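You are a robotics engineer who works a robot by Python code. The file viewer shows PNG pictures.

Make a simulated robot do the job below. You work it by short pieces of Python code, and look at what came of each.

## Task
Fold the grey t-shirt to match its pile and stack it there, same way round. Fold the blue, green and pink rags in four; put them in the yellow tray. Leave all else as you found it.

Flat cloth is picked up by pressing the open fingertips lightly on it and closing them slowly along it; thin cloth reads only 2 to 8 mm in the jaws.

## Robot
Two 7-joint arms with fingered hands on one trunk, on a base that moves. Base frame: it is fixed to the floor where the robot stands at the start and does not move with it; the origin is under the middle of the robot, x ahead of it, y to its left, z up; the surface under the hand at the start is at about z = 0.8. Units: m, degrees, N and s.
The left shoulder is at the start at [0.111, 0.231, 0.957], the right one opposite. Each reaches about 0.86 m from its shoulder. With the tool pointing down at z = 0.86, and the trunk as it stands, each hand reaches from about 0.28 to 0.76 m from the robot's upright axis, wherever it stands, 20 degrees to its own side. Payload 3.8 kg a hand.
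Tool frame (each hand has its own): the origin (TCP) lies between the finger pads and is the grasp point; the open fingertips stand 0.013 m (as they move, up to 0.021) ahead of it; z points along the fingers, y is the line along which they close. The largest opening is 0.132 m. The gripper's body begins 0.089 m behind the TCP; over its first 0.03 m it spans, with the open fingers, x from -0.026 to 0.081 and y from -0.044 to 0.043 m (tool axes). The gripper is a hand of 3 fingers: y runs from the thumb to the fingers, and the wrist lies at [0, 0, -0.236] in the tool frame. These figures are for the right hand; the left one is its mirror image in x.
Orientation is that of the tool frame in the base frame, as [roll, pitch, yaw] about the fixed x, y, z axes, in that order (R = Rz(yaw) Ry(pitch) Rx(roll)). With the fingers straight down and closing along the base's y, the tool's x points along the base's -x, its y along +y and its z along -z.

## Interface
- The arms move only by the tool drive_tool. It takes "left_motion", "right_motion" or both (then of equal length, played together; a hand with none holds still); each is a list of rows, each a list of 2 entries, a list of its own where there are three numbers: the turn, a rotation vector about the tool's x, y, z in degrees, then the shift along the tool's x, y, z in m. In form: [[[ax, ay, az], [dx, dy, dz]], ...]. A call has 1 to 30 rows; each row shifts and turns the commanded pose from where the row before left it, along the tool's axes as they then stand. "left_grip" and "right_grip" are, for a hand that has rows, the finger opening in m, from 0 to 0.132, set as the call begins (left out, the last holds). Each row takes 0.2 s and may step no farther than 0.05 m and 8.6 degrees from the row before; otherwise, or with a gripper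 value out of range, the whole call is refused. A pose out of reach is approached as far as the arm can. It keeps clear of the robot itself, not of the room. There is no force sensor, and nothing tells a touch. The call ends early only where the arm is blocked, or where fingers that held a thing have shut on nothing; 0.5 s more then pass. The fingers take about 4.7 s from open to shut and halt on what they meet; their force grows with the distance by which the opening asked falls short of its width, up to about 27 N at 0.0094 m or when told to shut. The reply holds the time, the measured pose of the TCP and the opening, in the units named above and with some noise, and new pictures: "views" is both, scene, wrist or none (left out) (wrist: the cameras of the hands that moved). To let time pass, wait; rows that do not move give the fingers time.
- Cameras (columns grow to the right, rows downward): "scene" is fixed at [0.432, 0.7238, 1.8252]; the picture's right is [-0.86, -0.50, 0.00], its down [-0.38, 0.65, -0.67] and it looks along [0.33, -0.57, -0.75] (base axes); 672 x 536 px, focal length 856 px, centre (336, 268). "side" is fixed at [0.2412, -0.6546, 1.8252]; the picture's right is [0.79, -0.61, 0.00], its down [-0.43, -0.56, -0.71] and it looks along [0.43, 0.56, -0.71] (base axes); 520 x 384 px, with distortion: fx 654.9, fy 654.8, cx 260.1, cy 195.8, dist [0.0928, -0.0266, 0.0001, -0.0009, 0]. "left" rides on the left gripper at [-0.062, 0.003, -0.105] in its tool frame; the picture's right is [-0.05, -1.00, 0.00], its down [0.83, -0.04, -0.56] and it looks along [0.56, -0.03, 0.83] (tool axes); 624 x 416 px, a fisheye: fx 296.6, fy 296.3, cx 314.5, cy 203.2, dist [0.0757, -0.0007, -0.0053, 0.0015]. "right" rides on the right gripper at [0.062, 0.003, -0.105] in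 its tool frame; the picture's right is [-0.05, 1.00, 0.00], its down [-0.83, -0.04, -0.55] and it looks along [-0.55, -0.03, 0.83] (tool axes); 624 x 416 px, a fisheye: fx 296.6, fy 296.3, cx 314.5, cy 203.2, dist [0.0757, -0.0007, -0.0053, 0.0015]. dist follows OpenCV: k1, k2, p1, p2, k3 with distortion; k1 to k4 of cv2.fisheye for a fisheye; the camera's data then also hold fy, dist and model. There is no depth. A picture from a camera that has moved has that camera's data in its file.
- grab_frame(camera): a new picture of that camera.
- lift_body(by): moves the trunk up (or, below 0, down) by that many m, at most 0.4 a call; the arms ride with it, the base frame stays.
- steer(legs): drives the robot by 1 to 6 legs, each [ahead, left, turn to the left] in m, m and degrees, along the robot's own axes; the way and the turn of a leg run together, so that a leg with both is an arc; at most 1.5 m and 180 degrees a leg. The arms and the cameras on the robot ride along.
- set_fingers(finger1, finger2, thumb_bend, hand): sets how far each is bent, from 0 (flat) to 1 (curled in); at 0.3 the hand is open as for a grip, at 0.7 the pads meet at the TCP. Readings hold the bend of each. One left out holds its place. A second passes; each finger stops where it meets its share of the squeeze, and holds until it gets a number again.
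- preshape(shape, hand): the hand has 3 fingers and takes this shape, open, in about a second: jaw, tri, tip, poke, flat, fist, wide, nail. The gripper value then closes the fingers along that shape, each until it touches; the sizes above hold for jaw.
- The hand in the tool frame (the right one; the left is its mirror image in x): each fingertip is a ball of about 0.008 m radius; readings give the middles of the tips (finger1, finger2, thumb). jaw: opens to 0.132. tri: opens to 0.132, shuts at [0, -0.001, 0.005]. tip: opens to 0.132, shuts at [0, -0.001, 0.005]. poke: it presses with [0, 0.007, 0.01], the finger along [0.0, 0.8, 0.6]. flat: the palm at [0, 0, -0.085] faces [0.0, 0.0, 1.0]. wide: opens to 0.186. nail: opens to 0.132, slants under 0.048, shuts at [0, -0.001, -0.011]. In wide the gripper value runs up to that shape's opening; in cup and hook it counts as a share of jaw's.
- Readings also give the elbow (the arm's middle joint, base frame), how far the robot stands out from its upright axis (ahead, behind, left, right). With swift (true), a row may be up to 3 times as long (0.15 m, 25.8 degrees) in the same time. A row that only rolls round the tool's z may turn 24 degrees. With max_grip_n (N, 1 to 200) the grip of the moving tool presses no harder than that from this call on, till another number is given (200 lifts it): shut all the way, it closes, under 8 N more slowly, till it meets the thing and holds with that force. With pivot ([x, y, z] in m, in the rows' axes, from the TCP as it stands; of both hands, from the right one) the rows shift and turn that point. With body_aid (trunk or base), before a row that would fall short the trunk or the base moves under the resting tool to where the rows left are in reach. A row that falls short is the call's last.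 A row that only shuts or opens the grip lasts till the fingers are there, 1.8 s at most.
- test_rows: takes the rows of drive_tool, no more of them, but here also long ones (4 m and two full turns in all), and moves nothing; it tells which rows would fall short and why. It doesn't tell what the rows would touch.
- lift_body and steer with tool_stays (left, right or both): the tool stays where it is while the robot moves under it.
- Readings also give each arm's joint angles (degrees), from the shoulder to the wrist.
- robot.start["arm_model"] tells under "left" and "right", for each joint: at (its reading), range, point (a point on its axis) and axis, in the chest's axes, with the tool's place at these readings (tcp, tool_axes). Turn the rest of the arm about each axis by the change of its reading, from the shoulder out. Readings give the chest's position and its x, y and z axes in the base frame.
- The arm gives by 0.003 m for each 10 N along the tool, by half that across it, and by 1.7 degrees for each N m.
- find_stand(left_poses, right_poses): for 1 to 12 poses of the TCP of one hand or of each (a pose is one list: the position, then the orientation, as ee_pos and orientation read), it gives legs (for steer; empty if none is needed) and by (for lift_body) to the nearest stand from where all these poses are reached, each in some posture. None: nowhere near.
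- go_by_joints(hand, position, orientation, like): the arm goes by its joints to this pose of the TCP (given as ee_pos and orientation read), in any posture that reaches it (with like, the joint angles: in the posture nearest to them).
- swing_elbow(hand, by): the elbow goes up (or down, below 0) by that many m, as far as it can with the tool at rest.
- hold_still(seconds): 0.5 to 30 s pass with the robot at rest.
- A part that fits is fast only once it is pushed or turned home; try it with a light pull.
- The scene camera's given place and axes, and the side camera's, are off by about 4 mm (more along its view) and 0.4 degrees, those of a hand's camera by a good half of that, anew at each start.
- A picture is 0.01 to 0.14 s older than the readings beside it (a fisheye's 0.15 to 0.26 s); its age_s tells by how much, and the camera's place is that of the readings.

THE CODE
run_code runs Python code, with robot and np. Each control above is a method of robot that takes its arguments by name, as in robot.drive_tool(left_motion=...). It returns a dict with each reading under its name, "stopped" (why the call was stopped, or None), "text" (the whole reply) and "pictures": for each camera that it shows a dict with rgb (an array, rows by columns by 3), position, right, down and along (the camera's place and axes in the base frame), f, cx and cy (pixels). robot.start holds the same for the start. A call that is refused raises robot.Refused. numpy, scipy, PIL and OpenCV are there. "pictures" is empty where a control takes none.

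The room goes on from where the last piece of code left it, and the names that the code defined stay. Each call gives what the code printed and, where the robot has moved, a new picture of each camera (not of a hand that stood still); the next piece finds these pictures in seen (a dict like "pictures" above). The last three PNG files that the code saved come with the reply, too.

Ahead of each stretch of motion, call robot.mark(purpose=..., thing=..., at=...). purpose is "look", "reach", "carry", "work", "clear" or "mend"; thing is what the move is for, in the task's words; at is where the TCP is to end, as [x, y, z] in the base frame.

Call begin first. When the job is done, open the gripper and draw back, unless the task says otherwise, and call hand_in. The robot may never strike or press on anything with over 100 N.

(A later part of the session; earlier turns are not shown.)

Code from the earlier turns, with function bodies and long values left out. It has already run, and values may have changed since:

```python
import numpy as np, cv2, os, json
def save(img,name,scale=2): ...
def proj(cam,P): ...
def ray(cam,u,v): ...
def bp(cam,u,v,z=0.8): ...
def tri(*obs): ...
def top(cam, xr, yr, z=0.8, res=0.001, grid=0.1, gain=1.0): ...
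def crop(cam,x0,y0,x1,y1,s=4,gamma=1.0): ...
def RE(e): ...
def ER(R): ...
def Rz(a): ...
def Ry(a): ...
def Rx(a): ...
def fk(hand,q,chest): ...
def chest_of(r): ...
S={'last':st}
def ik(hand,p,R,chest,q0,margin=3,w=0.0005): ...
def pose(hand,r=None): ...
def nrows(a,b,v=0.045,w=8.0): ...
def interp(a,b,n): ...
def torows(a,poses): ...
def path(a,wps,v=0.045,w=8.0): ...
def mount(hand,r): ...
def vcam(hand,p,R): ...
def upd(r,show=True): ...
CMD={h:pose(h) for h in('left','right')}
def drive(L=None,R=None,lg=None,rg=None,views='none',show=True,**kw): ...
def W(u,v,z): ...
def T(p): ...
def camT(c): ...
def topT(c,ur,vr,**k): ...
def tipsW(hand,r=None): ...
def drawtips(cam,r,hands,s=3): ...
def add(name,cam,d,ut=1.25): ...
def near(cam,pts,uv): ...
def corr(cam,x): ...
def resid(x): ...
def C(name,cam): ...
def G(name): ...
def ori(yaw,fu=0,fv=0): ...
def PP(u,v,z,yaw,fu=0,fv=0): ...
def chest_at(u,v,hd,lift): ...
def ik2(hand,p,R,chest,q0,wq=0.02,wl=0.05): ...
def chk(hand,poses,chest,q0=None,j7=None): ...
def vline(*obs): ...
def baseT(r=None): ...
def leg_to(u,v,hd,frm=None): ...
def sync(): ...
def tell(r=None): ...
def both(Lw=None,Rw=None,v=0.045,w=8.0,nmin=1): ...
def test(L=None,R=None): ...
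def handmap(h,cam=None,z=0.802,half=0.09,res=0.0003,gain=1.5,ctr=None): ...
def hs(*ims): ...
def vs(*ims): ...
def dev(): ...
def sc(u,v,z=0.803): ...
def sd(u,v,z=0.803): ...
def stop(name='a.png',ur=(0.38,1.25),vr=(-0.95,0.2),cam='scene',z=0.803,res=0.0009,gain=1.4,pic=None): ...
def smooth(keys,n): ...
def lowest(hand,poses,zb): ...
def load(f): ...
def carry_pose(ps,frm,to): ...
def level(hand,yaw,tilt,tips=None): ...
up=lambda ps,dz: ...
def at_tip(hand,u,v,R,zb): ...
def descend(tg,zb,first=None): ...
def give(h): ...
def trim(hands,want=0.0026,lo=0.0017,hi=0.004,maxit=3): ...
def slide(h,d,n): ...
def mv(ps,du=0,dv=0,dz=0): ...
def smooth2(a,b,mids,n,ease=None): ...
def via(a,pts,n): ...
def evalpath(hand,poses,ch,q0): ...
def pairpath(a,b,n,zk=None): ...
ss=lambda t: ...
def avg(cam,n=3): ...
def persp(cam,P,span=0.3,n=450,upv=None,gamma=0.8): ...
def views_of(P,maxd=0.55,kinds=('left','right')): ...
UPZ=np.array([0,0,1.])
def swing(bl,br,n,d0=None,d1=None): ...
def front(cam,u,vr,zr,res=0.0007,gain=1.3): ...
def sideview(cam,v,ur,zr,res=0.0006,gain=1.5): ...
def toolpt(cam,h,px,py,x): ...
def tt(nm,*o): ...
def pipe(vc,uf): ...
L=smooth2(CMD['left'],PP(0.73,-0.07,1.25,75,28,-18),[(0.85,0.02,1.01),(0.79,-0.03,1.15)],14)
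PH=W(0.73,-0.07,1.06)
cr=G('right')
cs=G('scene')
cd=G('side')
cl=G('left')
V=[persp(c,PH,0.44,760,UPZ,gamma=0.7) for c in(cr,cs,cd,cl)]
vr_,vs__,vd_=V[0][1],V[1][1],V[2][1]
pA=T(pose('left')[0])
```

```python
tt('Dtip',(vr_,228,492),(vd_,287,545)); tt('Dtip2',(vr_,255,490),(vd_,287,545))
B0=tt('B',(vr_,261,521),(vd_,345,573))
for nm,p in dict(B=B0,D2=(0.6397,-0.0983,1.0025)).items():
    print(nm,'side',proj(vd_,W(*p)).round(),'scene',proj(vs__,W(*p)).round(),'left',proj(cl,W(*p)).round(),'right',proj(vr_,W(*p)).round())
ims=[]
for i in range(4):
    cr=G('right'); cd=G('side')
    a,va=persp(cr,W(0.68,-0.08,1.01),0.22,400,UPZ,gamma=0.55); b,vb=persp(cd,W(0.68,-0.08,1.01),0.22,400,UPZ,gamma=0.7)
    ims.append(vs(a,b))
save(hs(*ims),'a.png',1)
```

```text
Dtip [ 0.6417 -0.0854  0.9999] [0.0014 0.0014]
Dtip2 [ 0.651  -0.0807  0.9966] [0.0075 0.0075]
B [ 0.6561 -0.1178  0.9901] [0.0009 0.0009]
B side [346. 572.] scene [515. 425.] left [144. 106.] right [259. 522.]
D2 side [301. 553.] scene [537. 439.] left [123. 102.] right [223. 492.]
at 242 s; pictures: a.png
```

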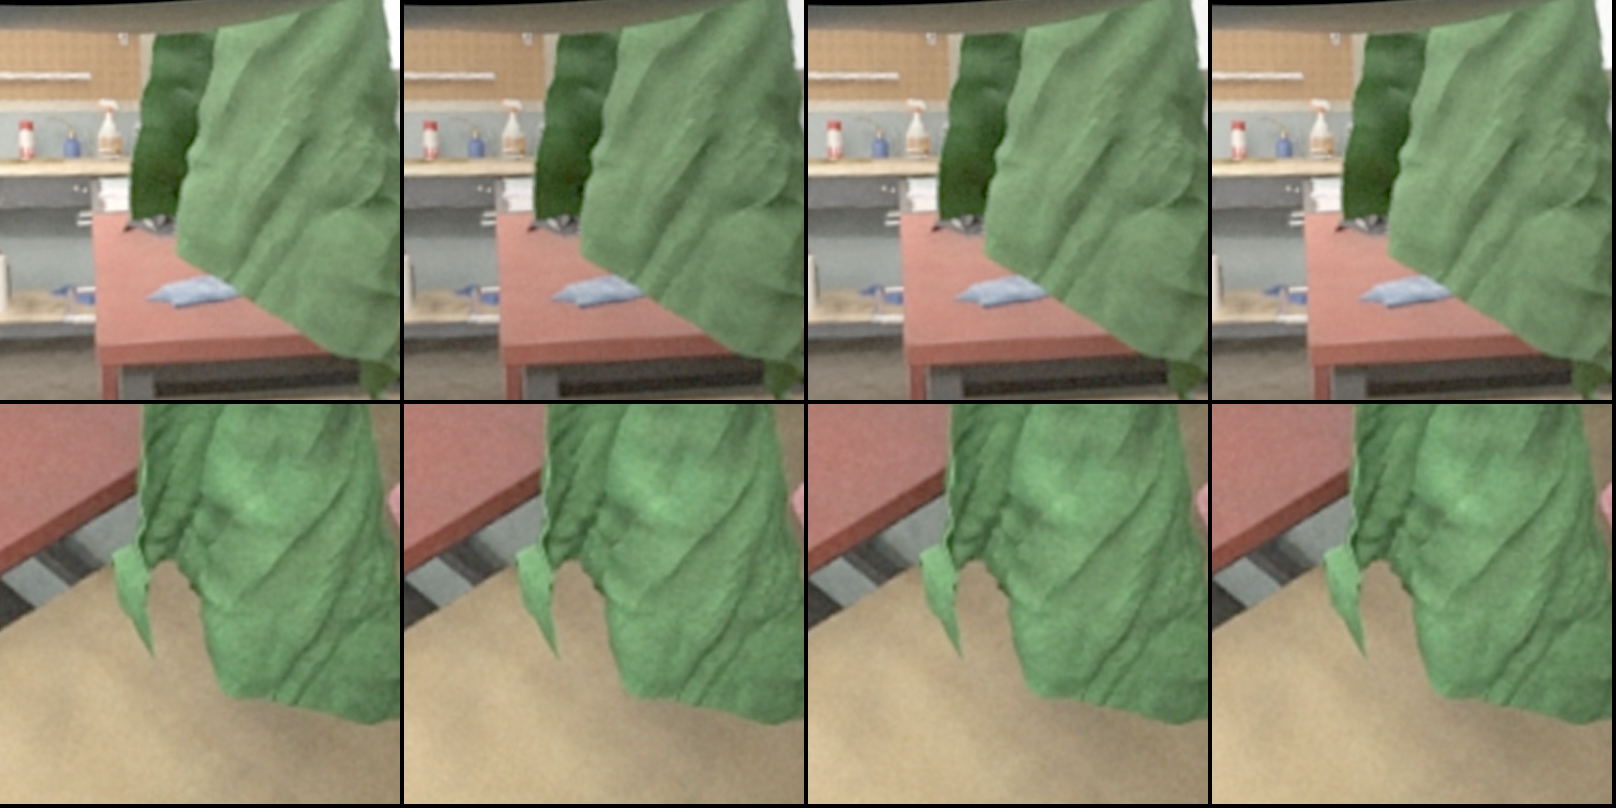

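```python
cr=G('right'); cd=G('side'); cs=G('scene'); cl=G('left')
Pc=W(0.68,-0.08,1.06)
a,va=persp(cr,Pc,0.30,750,UPZ,gamma=0.55); b,vb=persp(cd,Pc,0.30,750,UPZ,gamma=0.7)
def gridim(im,st=50):
    im=im.copy()
    for x in range(0,im.shape[1],st):
        cv2.line(im,(x,0),(x,6),(255,255,0),1); cv2.putText(im,str(x),(x+2,16),0,0.35,(255,255,0),1)
    for y in range(0,im.shape[0],st):
        cv2.line(im,(0,y),(6,y),(255,255,0),1); cv2.putText(im,str(y),(8,y+4),0,0.35,(255,255,0),1)
    for x in range(0,im.shape[1],st):
        for y in range(0,im.shape[0],st): cv2.circle(im,(x,y),1,(255,255,0),-1)
    return im
save(hs(gridim(a),gridim(b)),'a.png',1)
c_,vc=persp(cs,Pc,0.30,750,UPZ,gamma=0.7); d_,vl_=persp(cl,Pc,0.30,750,W(1,0,0),gamma=0.7)
save(hs(gridim(c_),gridim(d_)),'b.png',1)
```

```text
at 242 s; pictures: a.png, b.png
```

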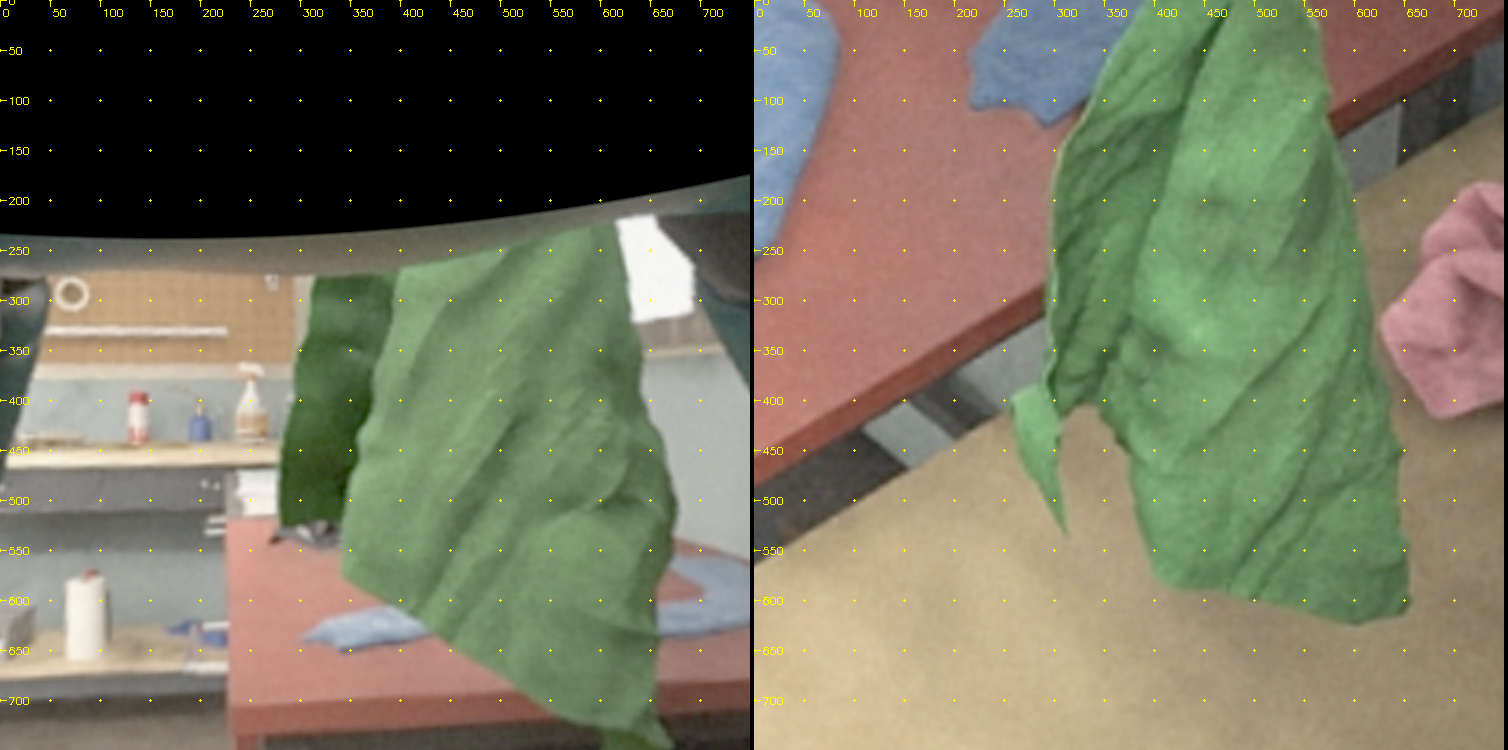

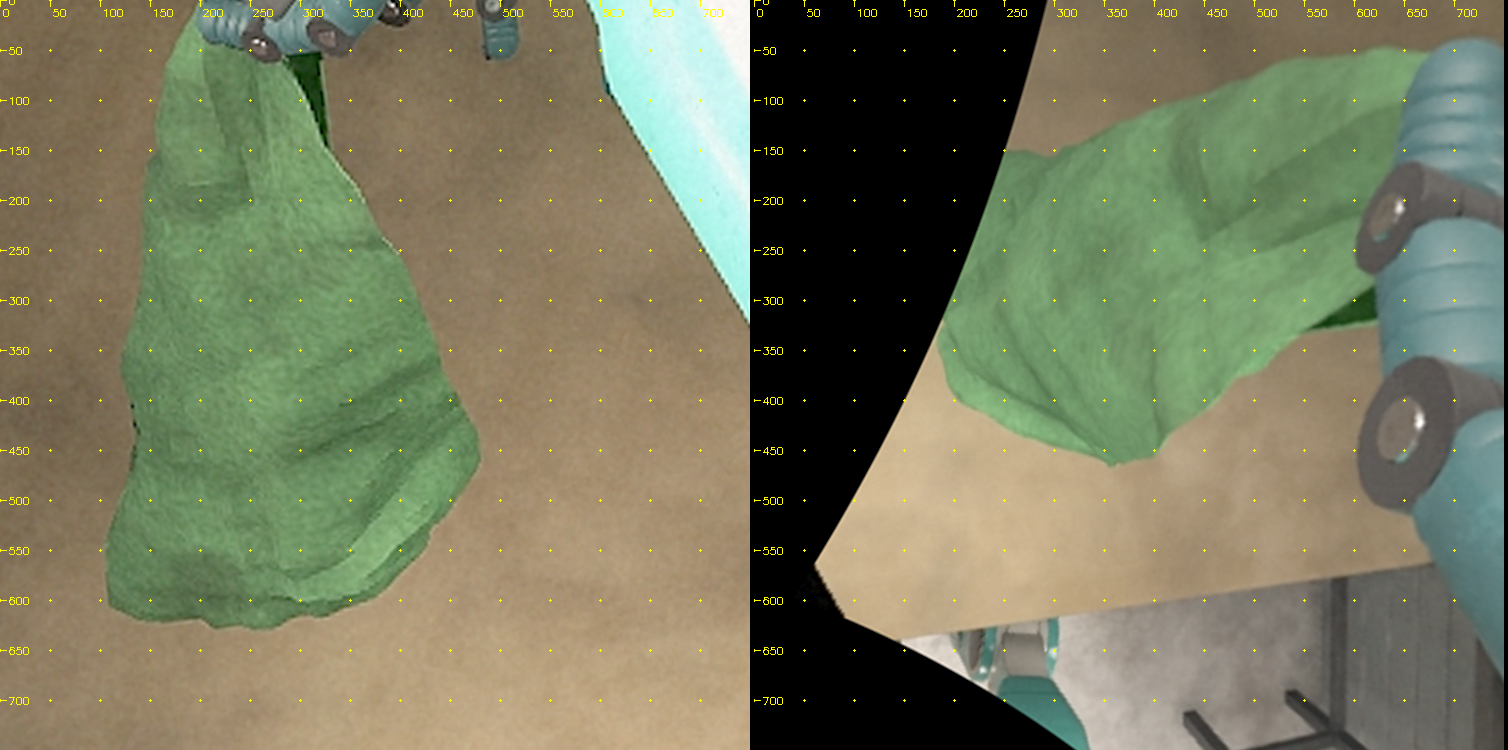

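```python
def dens(pl,n=120):
    pl=np.array(pl,float); s=np.r_[0,np.cumsum(np.linalg.norm(np.diff(pl,axis=0),axis=1))]; t=np.linspace(0,s[-1],n)
    return np.c_[np.interp(t,s,pl[:,0]),np.interp(t,s,pl[:,1])]
def tripl(c1,pts,c2,pl):
    D=dens(pl); out=[]
    for p in pts:
        rs=[tri((c1,*p),(c2,*q)) for q in D]; k=int(np.argmin([r[1].max() for r in rs])); out.append(T(rs[k][0])); print('  ',p,D[k].round(),out[-1].round(3),rs[k][1].max().round(4))
    return np.array(out)
print('AB'); hAB=tripl(va,[(398,270),(390,320),(372,380),(358,440),(348,500),(342,574)],vb,[(465,20),(430,120),(405,200),(380,290),(365,370),(376,470),(400,575)])
print('bottom'); hB=tripl(va,[(342,574),(400,608),(460,655),(530,700),(590,725)],vb,[(400,575),(420,587),(480,593),(540,610),(600,623),(650,612)])
print('AD'); hAD=tripl(va,[(313,278),(297,350),(284,420),(279,470),(281,527)],vb,[(385,0),(335,100),(305,160),(295,250),(292,330),(290,380),(305,440),(313,535)])
print('AD scene'); tripl(vc,[(300,80),(340,165),(390,245),(435,335),(478,440)],vb,[(385,0),(335,100),(305,160),(295,250),(292,330),(290,380),(305,440),(313,535)])
print('sliver'); tripl(vb,[(258,402),(290,380),(313,535),(275,455)],vc,[(435,335),(478,440),(478,465),(430,540),(375,595),(270,627)])
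```

```text
AB
   (398, 270) [384. 277.] [ 0.69  -0.074  1.103] 0.0003
   (390, 320) [375. 315.] [ 0.687 -0.072  1.083] 0.0001
   (372, 380) [365. 371.] [ 0.68  -0.074  1.058] 0.0001
   (358, 440) [373. 438.] [ 0.672 -0.087  1.035] 0.0001
   (348, 500) [383. 500.] [ 0.667 -0.099  1.012] 0.0001
   (342, 574) [398. 566.] [ 0.663 -0.113  0.987] 0.0001
bottom
   (342, 574) [427. 588.] [ 0.661 -0.132  0.991] 0.0
   (400, 608) [472. 592.] [ 0.68  -0.139  0.98 ] 0.0001
   (460, 655) [519. 604.] [ 0.699 -0.148  0.965] 0.0
   (530, 700) [576. 618.] [ 0.719 -0.162  0.954] 0.0001
   (590, 725) [618. 619.] [ 0.736 -0.171  0.948] 0.0002
AD
   (313, 278) [293. 299.] [ 0.657 -0.058  1.101] 0.0002
   (297, 350) [290. 369.] [ 0.65  -0.063  1.07 ] 0.0001
   (284, 420) [306. 446.] [ 0.644 -0.078  1.042] 0.0002
   (279, 470) [309. 488.] [ 0.642 -0.082  1.023] 0.0003
   (281, 527) [313. 530.] [ 0.642 -0.084  1.   ] 0.0003
AD scene
   (300, 80) [385.   0.] [ 0.703 -0.062  1.223] 0.0013
   (340, 165) [347.  75.] [ 0.688 -0.056  1.192] 0.0003
   (390, 245) [305. 159.] [ 0.67  -0.052  1.159] 0.0001
   (435, 335) [293. 299.] [ 0.653 -0.062  1.105] 0.0002
   (478, 440) [310. 502.] [ 0.638 -0.087  1.022] 0.0001
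sliver
   (258, 402) [475. 432.] [ 0.636 -0.059  1.058] 0.0001
   (290, 380) [456. 387.] [ 0.645 -0.069  1.071] 0.0002
   (313, 535) [468. 481.] [ 0.641 -0.085  0.998] 0.0
   (275, 455) [389. 581.] [ 0.666 -0.033  0.99 ] 0.0
at 242 s; pictures: none, as the robot has not moved
```

```python
def oriaz(az,pitch,roll=0):
    """tool pointing along azimuth az (T frame), pitch from straight down; y to the left of it"""
    return Rz(az)@ori(0,pitch,0)@Rz(roll)
RG=oriaz(8,56)
print(T(RG[:,2]).round(2),T(RG[:,1]).round(2),T(RG[:,0]).round(2))
pre=(W(0.625,-0.145,0.945),RG)
R_=smooth2(CMD['right'],pre,[(0.615,-0.26,0.955)],13)
chk('right',R_[3::3]+[(W(0.672,-0.135,0.955),RG),(W(0.678,-0.133,0.992),RG)],chest_of(S['last']),S['last']['right_joint angles'])
ok=test(R=R_+[(W(0.672,-0.135,0.955),RG),(W(0.678,-0.133,0.992),RG)])
```

```text
[ 0.82  0.12 -0.56] [-0.14  0.99  0.  ] [-0.55 -0.08 -0.83]
  r [ 0.619 -0.306  0.964] [ 77.  96. -77. 133. -88.  36.  73.] err 0.000 0.0 elbow [ 0.31 -0.6   1.25] wrist [ 0.53 -0.41  1.15] 
  r [ 0.615 -0.251  0.954] [  21.   39.   -5.  143. -128.   91.   88.] err 0.001 0.4 elbow [ 0.31 -0.49  0.93] wrist [ 0.48 -0.34  1.12] 
  r [ 0.617 -0.197  0.948] [  18.    2.   -8.  143. -163.  103.   79.] err 0.024 3.9 elbow [ 0.31 -0.3   0.86] wrist [ 0.48 -0.27  1.1 ] <<<
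  r [ 0.625 -0.145  0.945] [  64.   40.  -67.  143. -163.  102.  171.] err 0.014 6.7 elbow [ 0.49 -0.46  1.04] wrist [ 0.46 -0.16  1.1 ] <<<
  r [ 0.672 -0.135  0.955] [  67.   42.  -67.  138. -163.   95.  171.] err 0.005 3.6 elbow [ 0.5  -0.46  1.06] wrist [ 0.49 -0.16  1.1 ] <<<
  r [ 0.678 -0.133  0.992] [  69.   41.  -65.  140. -163.   98.  171.] err 0.000 0.2 elbow [ 0.51 -0.45  1.07] wrist [ 0.48 -0.16  1.12] 
right hand would fall short: row 7, 8, 9, 10, 11, 12, 13 (row 7: joint 4 at its end (1 is at the shoulder); short by 0.008 m and 3.0 degrees; another posture of the arm reaches the last pose; with body_aid the robot looks for a place from which the rows are in reach)
at 242 s; pictures: scene, side
```

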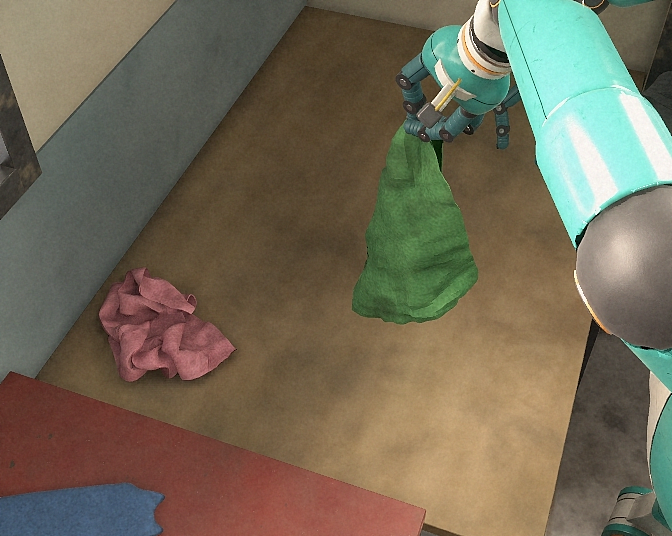

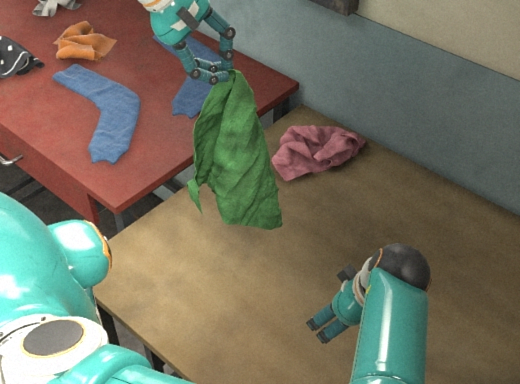

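```python
B2=(0.165,-0.10,0)
ch=chest_at(*B2,0.23)
cur=carry_pose(CMD['right'],B2,baseT()); print(T(cur[0]))
for roll in (0,180):
    RG=oriaz(3,56,roll); pre=(W(0.625,-0.14,0.945),RG)
    R_=smooth2(cur,pre,[(0.60,-0.26,0.955)],12)
    print('roll',roll)
    yw=90+roll
    chk('right',R_[3::4]+[(W(0.672,-0.135,0.955),RG),(W(0.678,-0.133,0.992),RG)]+interp((W(0.678,-0.133,0.992),RG),PP(0.75,-0.28,1.14,yw,20,15),3)+[PP(0.80,-0.29,1.06,yw,25,14),PP(0.55,-0.29,0.85,yw,12,8),PP(0.76,-0.29,0.835,yw,0,3),PP(0.84,-0.27,0.835,yw,16,3),PP(0.74,-0.15,0.815,180,0,0)],ch,S['last']['right_joint angles'])
chk('left',[CMD['left'],PP(0.75,-0.02,1.14,90,20,-15),PP(0.80,-0.01,1.06,90,25,-14),PP(0.55,-0.01,0.85,90,12,-8),PP(0.76,-0.01,0.835,90,0,-3),PP(0.84,-0.03,0.835,90,16,-3)],ch,S['last']['left_joint angles'])
```

```text
[ 0.59037543 -0.37413075  0.99      ]
roll 0
  r [ 0.596 -0.299  0.963] [ 77.  95. -69. 135. -99.  38.  89.] err 0.000 0.0 elbow [ 0.33 -0.64  1.23] wrist [ 0.5  -0.41  1.15] 
  r [ 0.606 -0.221  0.95 ] [  31.   26.  -15.  143. -156.   98.  101.] err 0.001 0.1 elbow [ 0.33 -0.46  0.89] wrist [ 0.45 -0.3   1.11] 
  r [ 0.625 -0.14   0.945] [  70.   36.  -61.  133. -163.  107.  171.] err 0.009 6.6 elbow [ 0.49 -0.44  1.03] wrist [ 0.45 -0.16  1.1 ] <<<
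  r [ 0.672 -0.135  0.955] [  73.   37.  -62.  125. -163.  100.  171.] err 0.005 3.8 elbow [ 0.5  -0.44  1.05] wrist [ 0.49 -0.15  1.1 ] <<<
  r [ 0.678 -0.133  0.992] [  76.   36.  -60.  126. -163.  103.  171.] err 0.001 0.7 elbow [ 0.5  -0.43  1.06] wrist [ 0.48 -0.14  1.13] 
  r [ 0.702 -0.182  1.041] [  81.   56.  -52.  126. -135.   83.  139.] err 0.000 0.0 elbow [ 0.48 -0.52  1.14] wrist [ 0.53 -0.23  1.2 ] 
  r [ 0.726 -0.231  1.091] [  91.   68.  -53.  112. -104.   73.   95.] err 0.000 0.0 elbow [ 0.46 -0.55  1.21] wrist [ 0.6  -0.3   1.28] 
  r [ 0.75 -0.28  1.14] [107.  68. -64.  90. -81.  81.  48.] err 0.000 0.0 elbow [ 0.46 -0.53  1.27] wrist [ 0.67 -0.34  1.35] 
  r [ 0.8  -0.29  1.06] [101.  66. -71.  88. -89.  67.  46.] err 0.000 0.0 elbow [ 0.47 -0.53  1.24] wrist [ 0.7  -0.35  1.27] 
  r [ 0.55 -0.29  0.85] [  76.   75.  -77.  134. -116.   66.   81.] err 0.000 0.0 elbow [ 0.41 -0.6   1.16] wrist [ 0.5  -0.32  1.08] 
  r [ 0.76  -0.29   0.835] [ 89.  46. -78.  66. -89.  76.  38.] err 0.000 0.0 elbow [ 0.52 -0.46  1.14] wrist [ 0.76 -0.3   1.07] 
  r [ 0.84  -0.27   0.835] [ 91.  41. -81.  58. -97.  61.  40.] err 0.000 0.0 elbow [ 0.53 -0.43  1.13] wrist [ 0.77 -0.28  1.06] 
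  r [ 0.74  -0.15   0.815] [ 95.  28. -87.  59. -88.  74. -38.] err 0.000 0.0 elbow [ 0.54 -0.36  1.13] wrist [ 0.74 -0.15  1.05] 
roll 180
  r [ 0.596 -0.299  0.963] [ 95.  83. -78. 132. -99.  65.  43.] err 0.000 0.0 elbow [ 0.4  -0.6   1.24] wrist [ 0.53 -0.34  1.19] 
  r [ 0.606 -0.221  0.95 ] [ 106.   60.  -93.  138. -130.   81.   49.] err 0.000 0.0 elbow [ 0.49 -0.51  1.24] wrist [ 0.47 -0.22  1.14] 
  r [ 0.625 -0.14   0.945] [ 121.   33. -116.  133. -148.   88.   50.] err 0.000 0.0 elbow [ 0.53 -0.35  1.28] wrist [ 0.43 -0.15  1.08] 
  r [ 0.672 -0.135  0.955] [ 121.   37. -114.  126. -148.   80.   42.] err 0.000 0.0 elbow [ 0.53 -0.37  1.28] wrist [ 0.48 -0.15  1.09] 
  r [ 0.678 -0.133  0.992] [ 123.   41. -110.  127. -143.   80.   36.] err 0.000 0.0 elbow [ 0.52 -0.38  1.3 ] wrist [ 0.48 -0.14  1.12] 
  r [ 0.702 -0.182  1.041] [ 117.   64.  -96.  127. -132.   60.  -18.] err 0.000 0.0 elbow [ 0.47 -0.51  1.29] wrist [ 0.53 -0.23  1.2 ] 
  r [ 0.726 -0.231  1.091] [114.  74. -83. 113. -96.  56. -82.] err 0.000 0.0 elbow [ 0.44 -0.55  1.29] wrist [ 0.6  -0.3   1.28] 
  r [ 0.75 -0.28  1.14] [ 114.   70.  -76.   90.  -76.   75. -133.] err 0.000 0.0 elbow [ 0.45 -0.53  1.29] wrist [ 0.67 -0.34  1.35] 
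  r [ 0.8  -0.29  1.06] [ 105.   67.  -78.   88.  -86.   64. -134.] err 0.000 0.0 elbow [ 0.47 -0.53  1.25] wrist [ 0.7  -0.35  1.27] 
  r [ 0.55 -0.29  0.85] [  81.   76.  -82.  134. -116.   63.  -97.] err 0.000 0.0 elbow [ 0.42 -0.59  1.17] wrist [ 0.5  -0.32  1.08] 
  r [ 0.76  -0.29   0.835] [  89.   46.  -79.   66.  -88.   75. -142.] err 0.000 0.0 elbow [ 0.52 -0.46  1.14] wrist [ 0.76 -0.3   1.07] 
  r [ 0.84  -0.27   0.835] [  92.   41.  -84.   58.  -95.   60. -140.] err 0.000 0.0 elbow [ 0.53 -0.43  1.14] wrist [ 0.77 -0.28  1.06] 
  r [ 0.74  -0.15   0.815] [ 96.  28. -89.  59. -87.  73. -38.] err 0.000 0.0 elbow [ 0.54 -0.35  1.14] wrist [ 0.74 -0.15  1.05] 
  l [ 0.73 -0.07  1.25] [137.  55. -87.  86. -71.  70.  47.] err 0.000 0.0 elbow [0.46 0.24 1.38] wrist [0.62 0.   1.45] 
  l [ 0.75 -0.02  1.14] [124.  58. -86.  87. -74.  70.  57.] err 0.000 0.0 elbow [0.48 0.27 1.32] wrist [0.67 0.04 1.35] 
  l [ 0.8  -0.01  1.06] [114.  55. -85.  85. -87.  61.  57.] err 0.000 0.0 elbow [0.5  0.27 1.27] wrist [0.7  0.05 1.27] 
  l [ 0.55 -0.01  0.85] [  92.   57.  -89.  129. -117.   67.   99.] err 0.000 0.0 elbow [0.49 0.31 1.17] wrist [0.5  0.02 1.08] 
  l [ 0.76  -0.01   0.835] [ 94.  34. -82.  60. -88.  75.  45.] err 0.000 0.0 elbow [0.54 0.19 1.14] wrist [0.76 0.   1.07] 
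  l [ 0.84  -0.03   0.835] [ 96.  27. -85.  49. -96.  62.  45.] err 0.000 0.0 elbow [0.54 0.15 1.14] wrist [ 0.77 -0.02  1.06]
at 242 s; pictures: none, as the robot has not moved
```

```python
robot.mark(purpose='reach',thing='green rag (neighbouring corner)',at=W(0.678,-0.133,0.992).round(3).tolist())
r=robot.steer(legs=[leg_to(*B2)],tool_stays='left'); upd(r,False); sync(); tell()
RG=oriaz(3,56,180); pre=(W(0.612,-0.145,0.955),RG)
R_=smooth2(CMD['right'],pre,[(0.59,-0.26,0.965)],14)
if test(R=R_):
    drive(R=R_,rg=0.045,show=False); tell()
    cr=G('right'); cd=G('side'); cs=G('scene')
    Pc=W(0.67,-0.115,1.0)
    a,va=persp(cr,Pc,0.16,640,UPZ,gamma=0.6); b,vb=persp(cd,Pc,0.22,640,UPZ,gamma=0.7)
    save(hs(gridim(a),gridim(b)),'a.png',1)
```

```text
base T [ 0.163 -0.095  0.   ] out [0.59, 0.28, 0.39, 0.6] stopped None t 244.7 chest z 1.1756
  l [ 0.7329 -0.0693  1.2503] z [ 0.46 -0.29 -0.84] y [-0.84  0.17 -0.52] w 0.0 elb [0.42 0.22 1.42] q [142, 50, -106, 80, -58, 60, 39]
  r [ 0.5938 -0.3728  0.9909] z [ 0.08  0.43 -0.9 ] y [-0.99 -0.03 -0.1 ] w 0.0447 elb [ 0.32 -0.62  1.26] q [89, 93, -82, 110, -59, 60, 26]
every row is in reach
base T [ 0.163 -0.095  0.   ] out [0.59, 0.28, 0.39, 0.38] stopped None t 248.0 chest z 1.1758
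  l [ 0.7333 -0.0693  1.2502] z [ 0.46 -0.3  -0.84] y [-0.84  0.17 -0.52] w 0.0 elb [0.42 0.22 1.42] q [142, 50, -106, 80, -58, 60, 39]
  r [ 0.6132 -0.1447  0.9544] z [ 0.83  0.04 -0.56] y [ 0.05 -1.   -0.  ] w 0.0447 elb [ 0.51 -0.4   1.23] q [103, 39, -104, 134, -153, 93, 36]
at 248 s; pictures: scene, right, left, side, a.png
```

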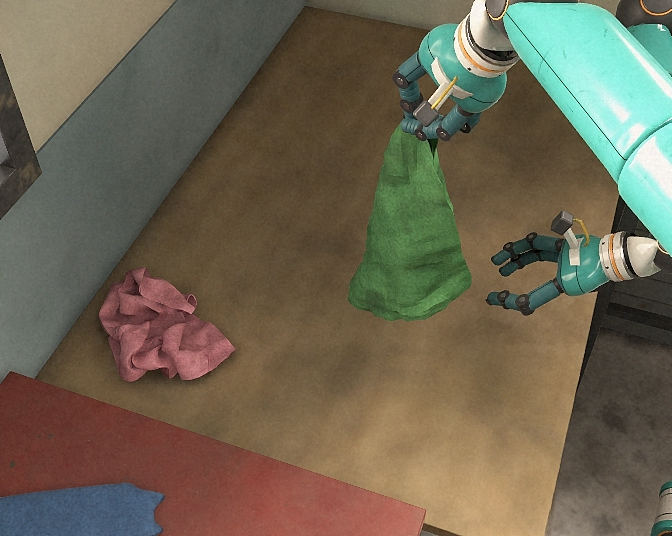

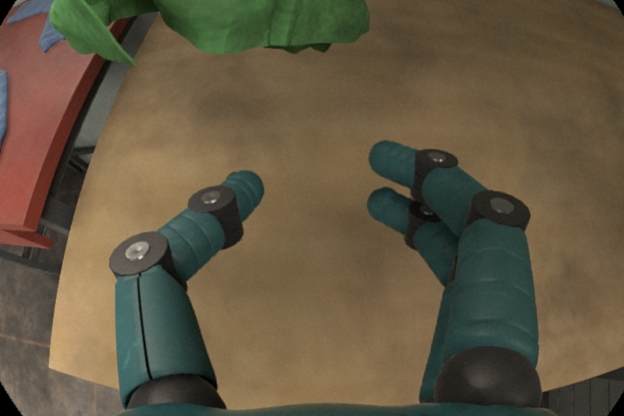

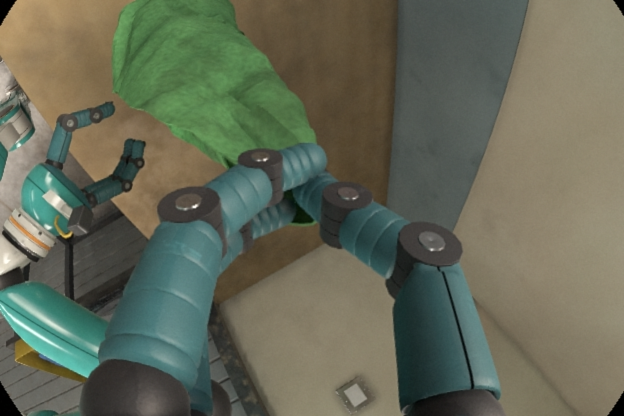

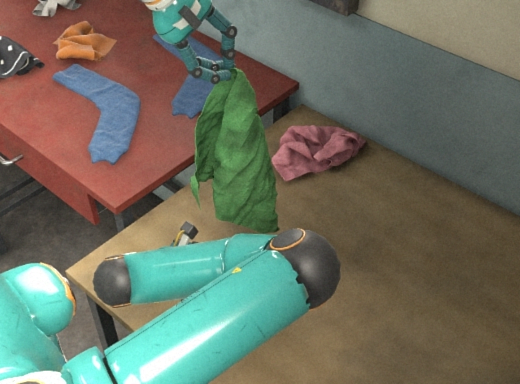

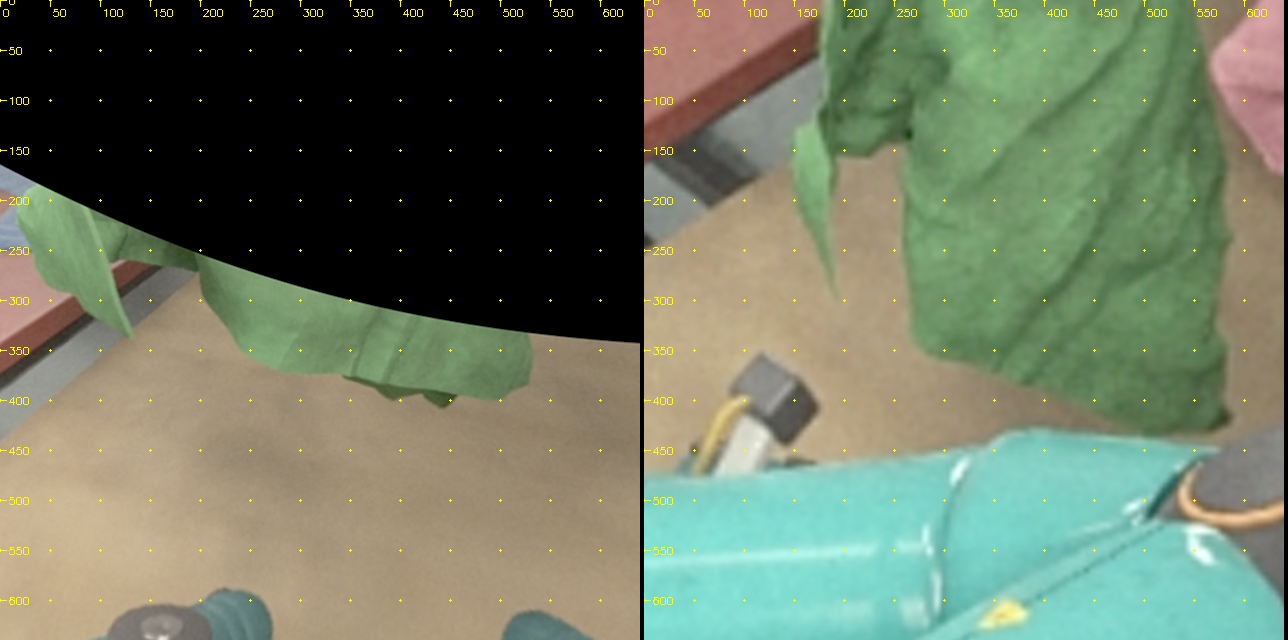

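```python
tt('D',(va,134,340),(vb,192,302))
print('B hem'); tripl(va,[(198,260),(203,295),(225,330),(250,360),(290,372),(350,375),(420,387),(490,398)],vb,[(268,130),(260,200),(262,280),(268,340),(290,355),(370,380),(450,410),(500,428),(570,430)])
cr=G('right'); cd=G('side')
a,va=persp(cr,Pc,0.16,640,UPZ,gamma=0.6); b,vb=persp(cd,Pc,0.22,640,UPZ,gamma=0.7)
save(hs(gridim(a),gridim(b)),'a.png',1)
```

```text
D [ 0.6402 -0.0827  1.0058] [0.0001 0.0001]
B hem
   (198, 260) [261. 236.] [ 0.677 -0.078  1.008] 0.0002
   (203, 295) [261. 259.] [ 0.677 -0.078  0.998] 0.0002
   (225, 330) [264. 299.] [ 0.667 -0.09   0.994] 0.0001
   (250, 360) [267. 330.] [ 0.658 -0.101  0.992] 0.0
   (290, 372) [281. 349.] [ 0.654 -0.113  0.995] 0.0003
   (350, 375) [323. 365.] [ 0.662 -0.125  0.991] 0.0001
   (420, 387) [394. 389.] [ 0.681 -0.141  0.977] 0.0001
   (490, 398) [470. 417.] [ 0.699 -0.16   0.965] 0.0001
at 248 s; pictures: a.png
```

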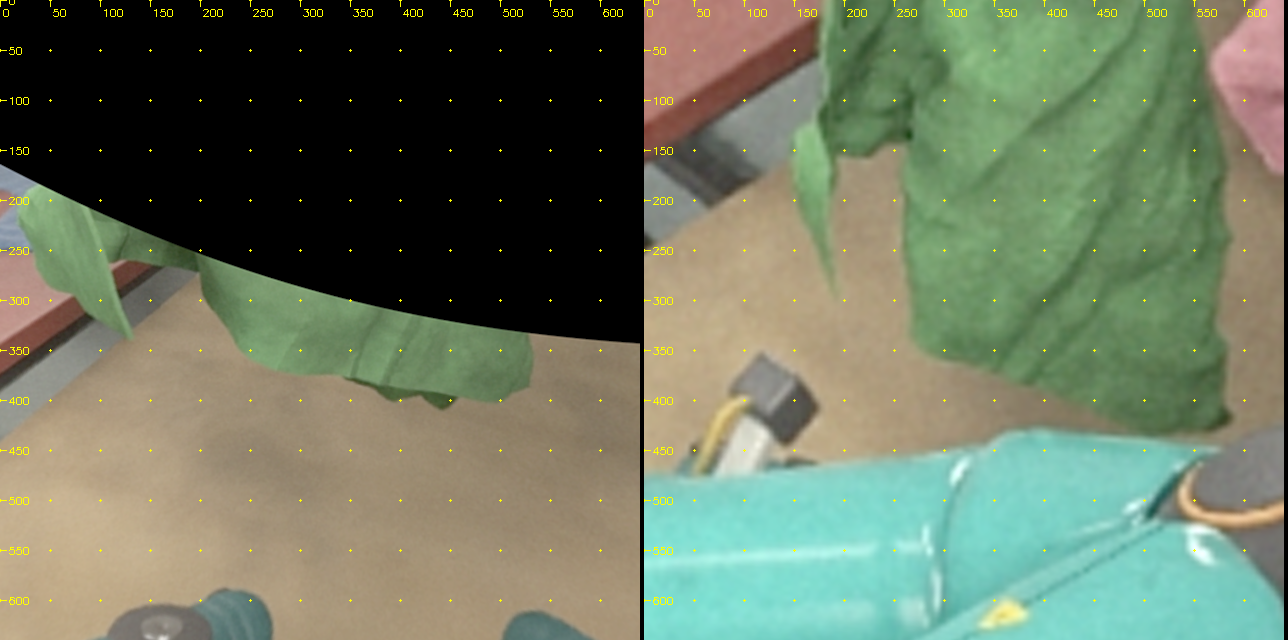

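```python
print('D bottom'); tripl(va,[(134,340),(105,318),(75,295),(45,285),(32,255),(18,222),(25,195)],vb,[(192,302),(170,245),(152,190),(150,130),(175,120),(190,150),(230,155),(268,135)])
print('D hem'); tripl(va,[(134,340),(118,295),(103,245),(90,207)],vb,[(192,302),(188,230),(186,160),(178,120),(182,50),(180,0)])
cs=avg('scene',2); cl=G('left')
c_,vc=persp(cs,W(0.655,-0.07,1.02),0.14,560,UPZ,gamma=0.7)
d_,vd2=persp(cd,W(0.655,-0.07,1.02),0.14,560,UPZ,gamma=0.7)
save(hs(crop(cr,30,0,230,100,4,0.6),gridim(c_)),'a.png',1)
```

```text
D bottom
   (134, 340) [192. 302.] [ 0.64  -0.083  1.006] 0.0001
   (105, 318) [182. 277.] [ 0.646 -0.072  1.006] 0.0
   (75, 295) [171. 246.] [ 0.652 -0.058  1.007] 0.0001
   (45, 285) [155. 200.] [ 0.67  -0.029  0.997] 0.0
   (32, 255) [152. 179.] [ 0.67  -0.028  1.006] 0.0
   (18, 222) [150. 138.] [ 0.68  -0.016  1.012] 0.0004
   (25, 195) [154. 197.] [ 0.647 -0.057  1.033] 0.0
D hem
   (134, 340) [192. 302.] [ 0.64  -0.083  1.006] 0.0001
   (118, 295) [190. 274.] [ 0.643 -0.079  1.014] 0.0001
   (103, 245) [189. 244.] [ 0.647 -0.075  1.024] 0.0
   (90, 207) [188. 218.] [ 0.65  -0.07   1.031] 0.0001
at 248 s; pictures: a.png
```

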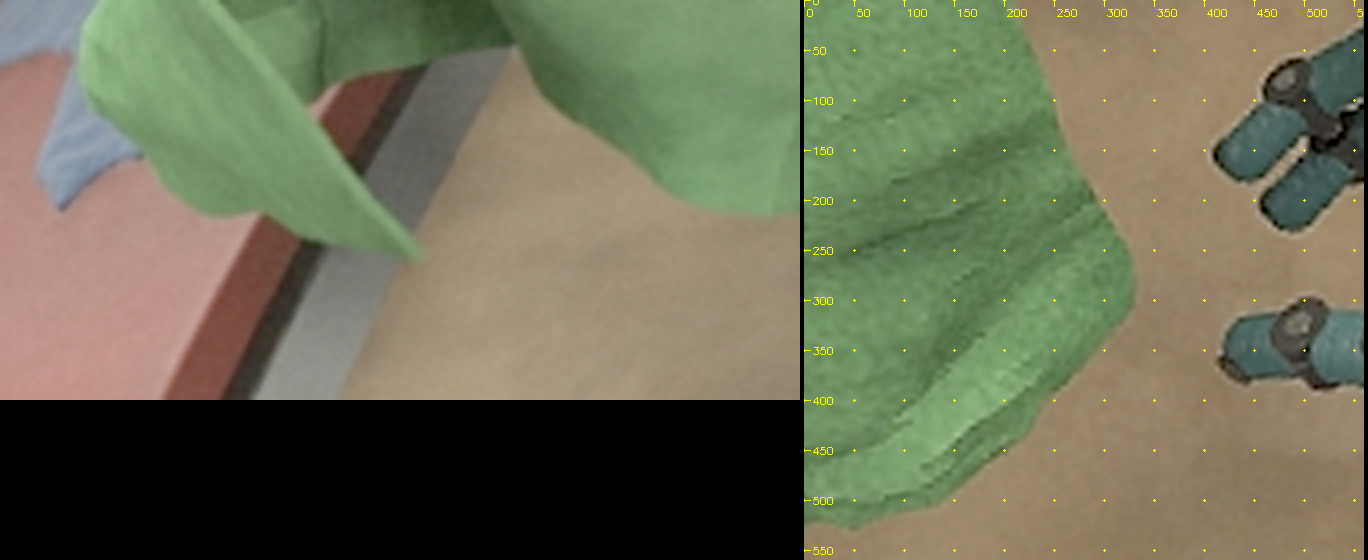

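```python
robot.mark(purpose='reach',thing='green rag (neighbouring corner)',at=W(0.644,-0.066,1.018).round(3).tolist())
RG=oriaz(55,60,180); dr=np.array([0.574,0.819,0]); nn=np.array([0.819,-0.574,0])
Gd=np.array([0.647,-0.068,1.018]); tg=Gd-0.006*nn
pre=(W(*(tg-0.043*dr+np.array([0,0,0.002]))),RG)
R_=smooth2(CMD['right'],pre,[(0.605,-0.122,0.995)],7)
if test(R=R_):
    drive(R=R_,rg=0.03,show=False); tell()
    cr=G('right'); cd=G('side'); cs=G('scene')
    Pc=W(0.645,-0.08,1.015)
    a,va=persp(cr,Pc,0.12,600,UPZ,gamma=0.6); b,vb=persp(cd,Pc,0.16,600,UPZ,gamma=0.7)
    save(hs(gridim(a),gridim(b)),'a.png',1)
```

```text
every row is in reach
base T [ 0.163 -0.095  0.   ] out [0.6, 0.28, 0.39, 0.53] stopped None t 250.1 chest z 1.1745
  l [ 0.7342 -0.0695  1.2491] z [ 0.46 -0.3  -0.84] y [-0.84  0.17 -0.52] w 0.0 elb [0.42 0.22 1.42] q [142, 50, -106, 81, -58, 60, 40]
  r [ 0.6184 -0.0995  1.0188] z [ 0.49  0.71 -0.5 ] y [ 0.82 -0.57 -0.  ] w 0.0302 elb [ 0.44 -0.55  1.23] q [93, 68, -88, 131, -152, 29, -21]
at 250 s; pictures: scene, right, side, a.png
```

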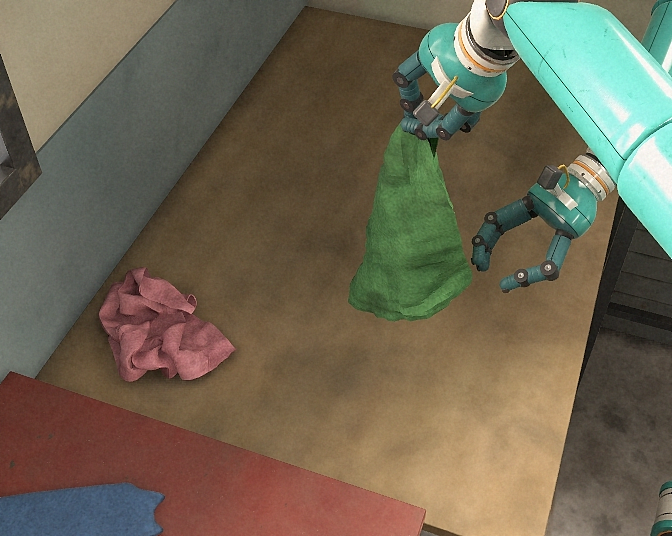

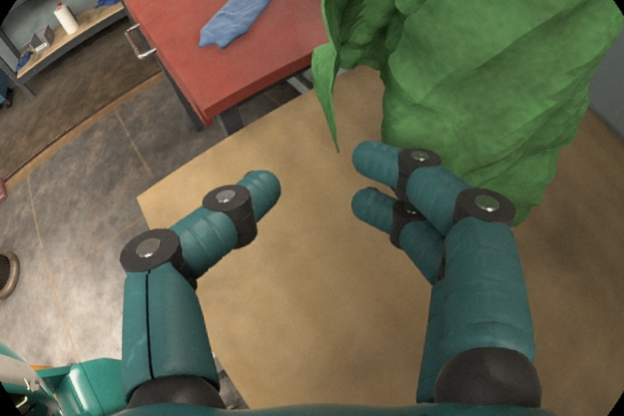

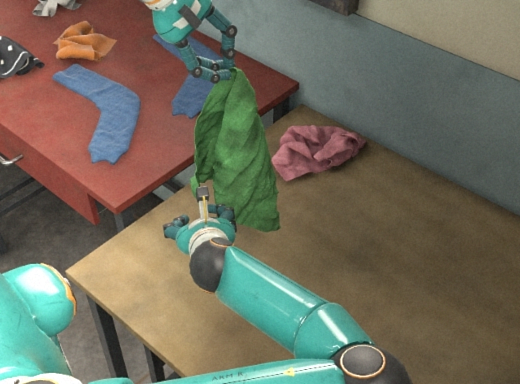

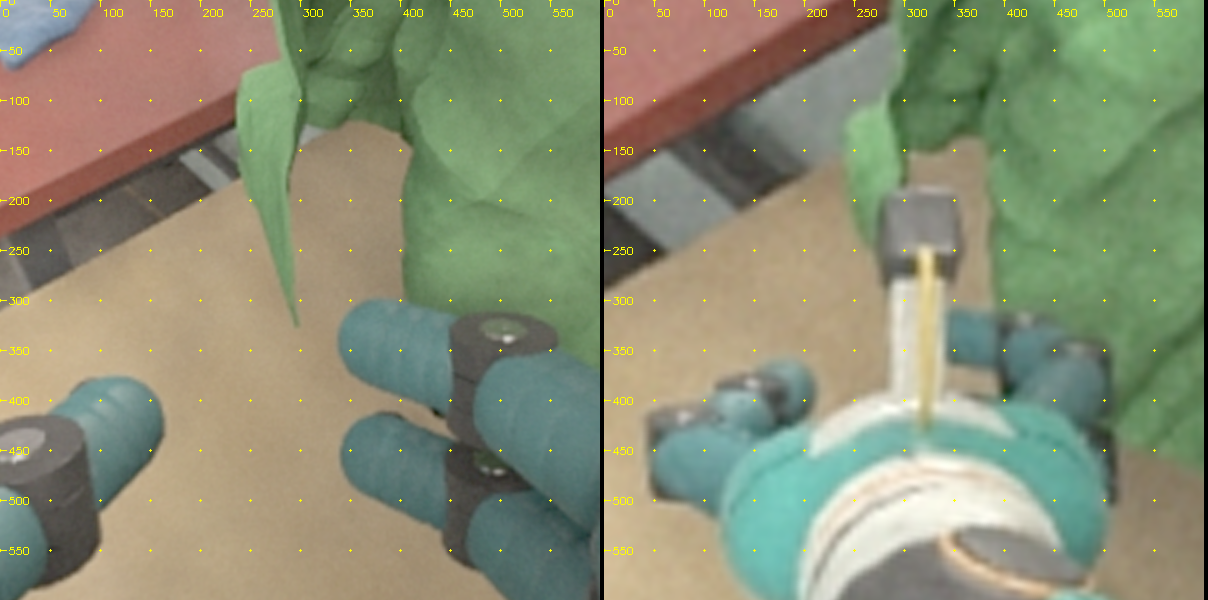

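```python
print(proj(va,W(0.640,-0.083,1.006)))
a=CMD['right']; tg2=tg+0.002*nn+np.array([0,0,-0.001])
R_=interp(a,(W(*tg2),RG),3)
drive(R=R_,show=False); tell()
cr=G('right'); cs=G('scene')
save(hs(crop(cr,200,60,460,280,3,0.65),persp(cs,W(0.645,-0.07,1.02),0.16,660,UPZ,gamma=0.7)[0]),'a.png',1)
```

```text
[290.69075556 348.50033192]
base T [ 0.163 -0.095  0.   ] out [0.59, 0.28, 0.39, 0.49] stopped None t 251.7 chest z 1.1758
  l [ 0.7337 -0.0694  1.2497] z [ 0.46 -0.3  -0.84] y [-0.84  0.17 -0.52] w 0.0 elb [0.42 0.22 1.42] q [141, 50, -106, 80, -58, 59, 39]
  r [ 0.6449 -0.0651  1.0164] z [ 0.5   0.71 -0.5 ] y [ 0.82 -0.57  0.  ] w 0.0302 elb [ 0.46 -0.52  1.21] q [92, 60, -86, 124, -148, 30, -25]
at 252 s; pictures: scene, right, side, a.png
```

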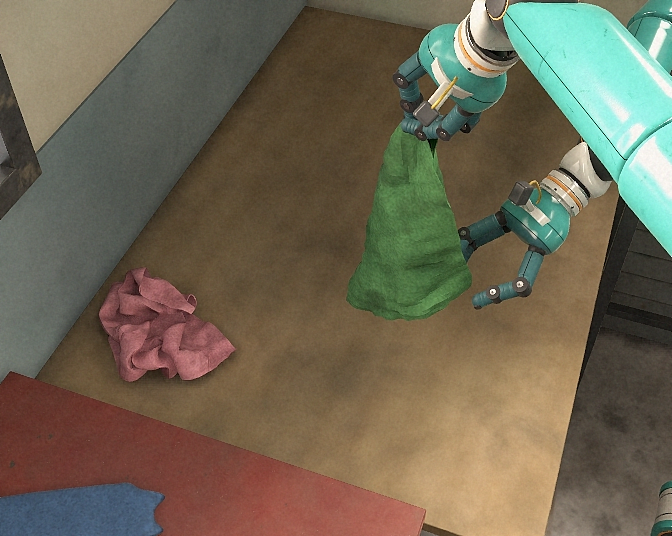

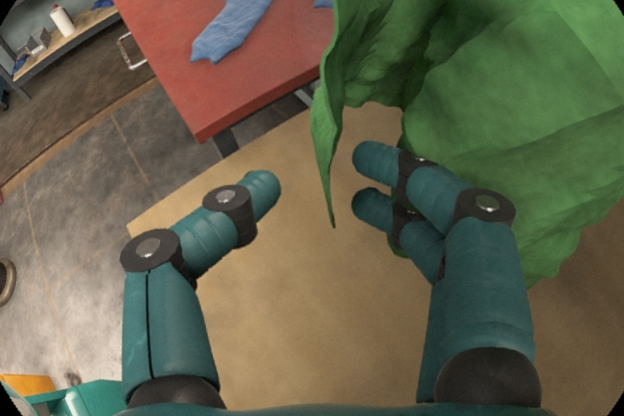

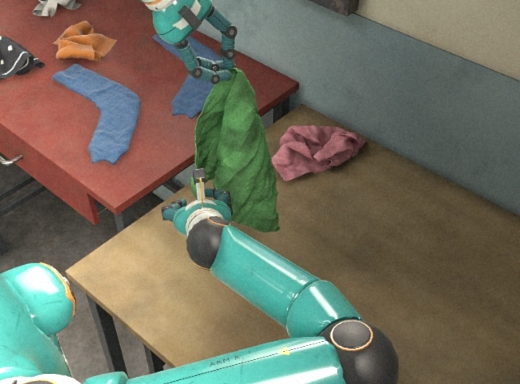

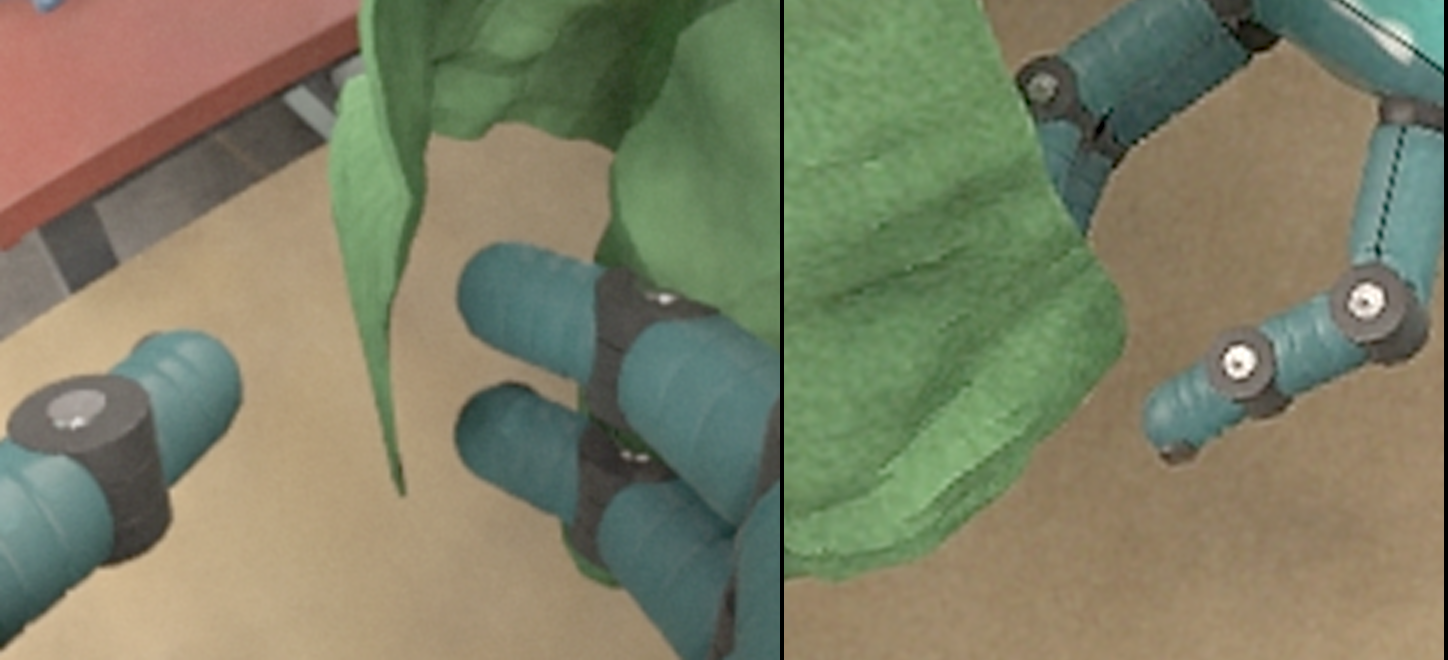

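```python
P,e=tri((va,297,326),(cr,334,226)); p,R=pose('right'); print(T(P),e,'tool',R.T@(P-p))
P,e=tri((va,238,100),(cr,310,108)); print(T(P),e,'tool',R.T@(P-p))
for t in tipsW('right'): print(T(t).round(3))
```

```text
[ 0.64557632 -0.07711111  1.00285318] [0.0008 0.0008] tool [-0.0164565   0.00749193 -0.00134411]
[ 0.66481283 -0.03423919  1.02823369] [0.0001 0.0001] tool [ 0.02869473 -0.00134077  0.02577719]
[ 0.671 -0.069  1.023]
[ 0.663 -0.079  1.003]
[ 0.627 -0.049  1.015]
at 252 s; pictures: none, as the robot has not moved
```

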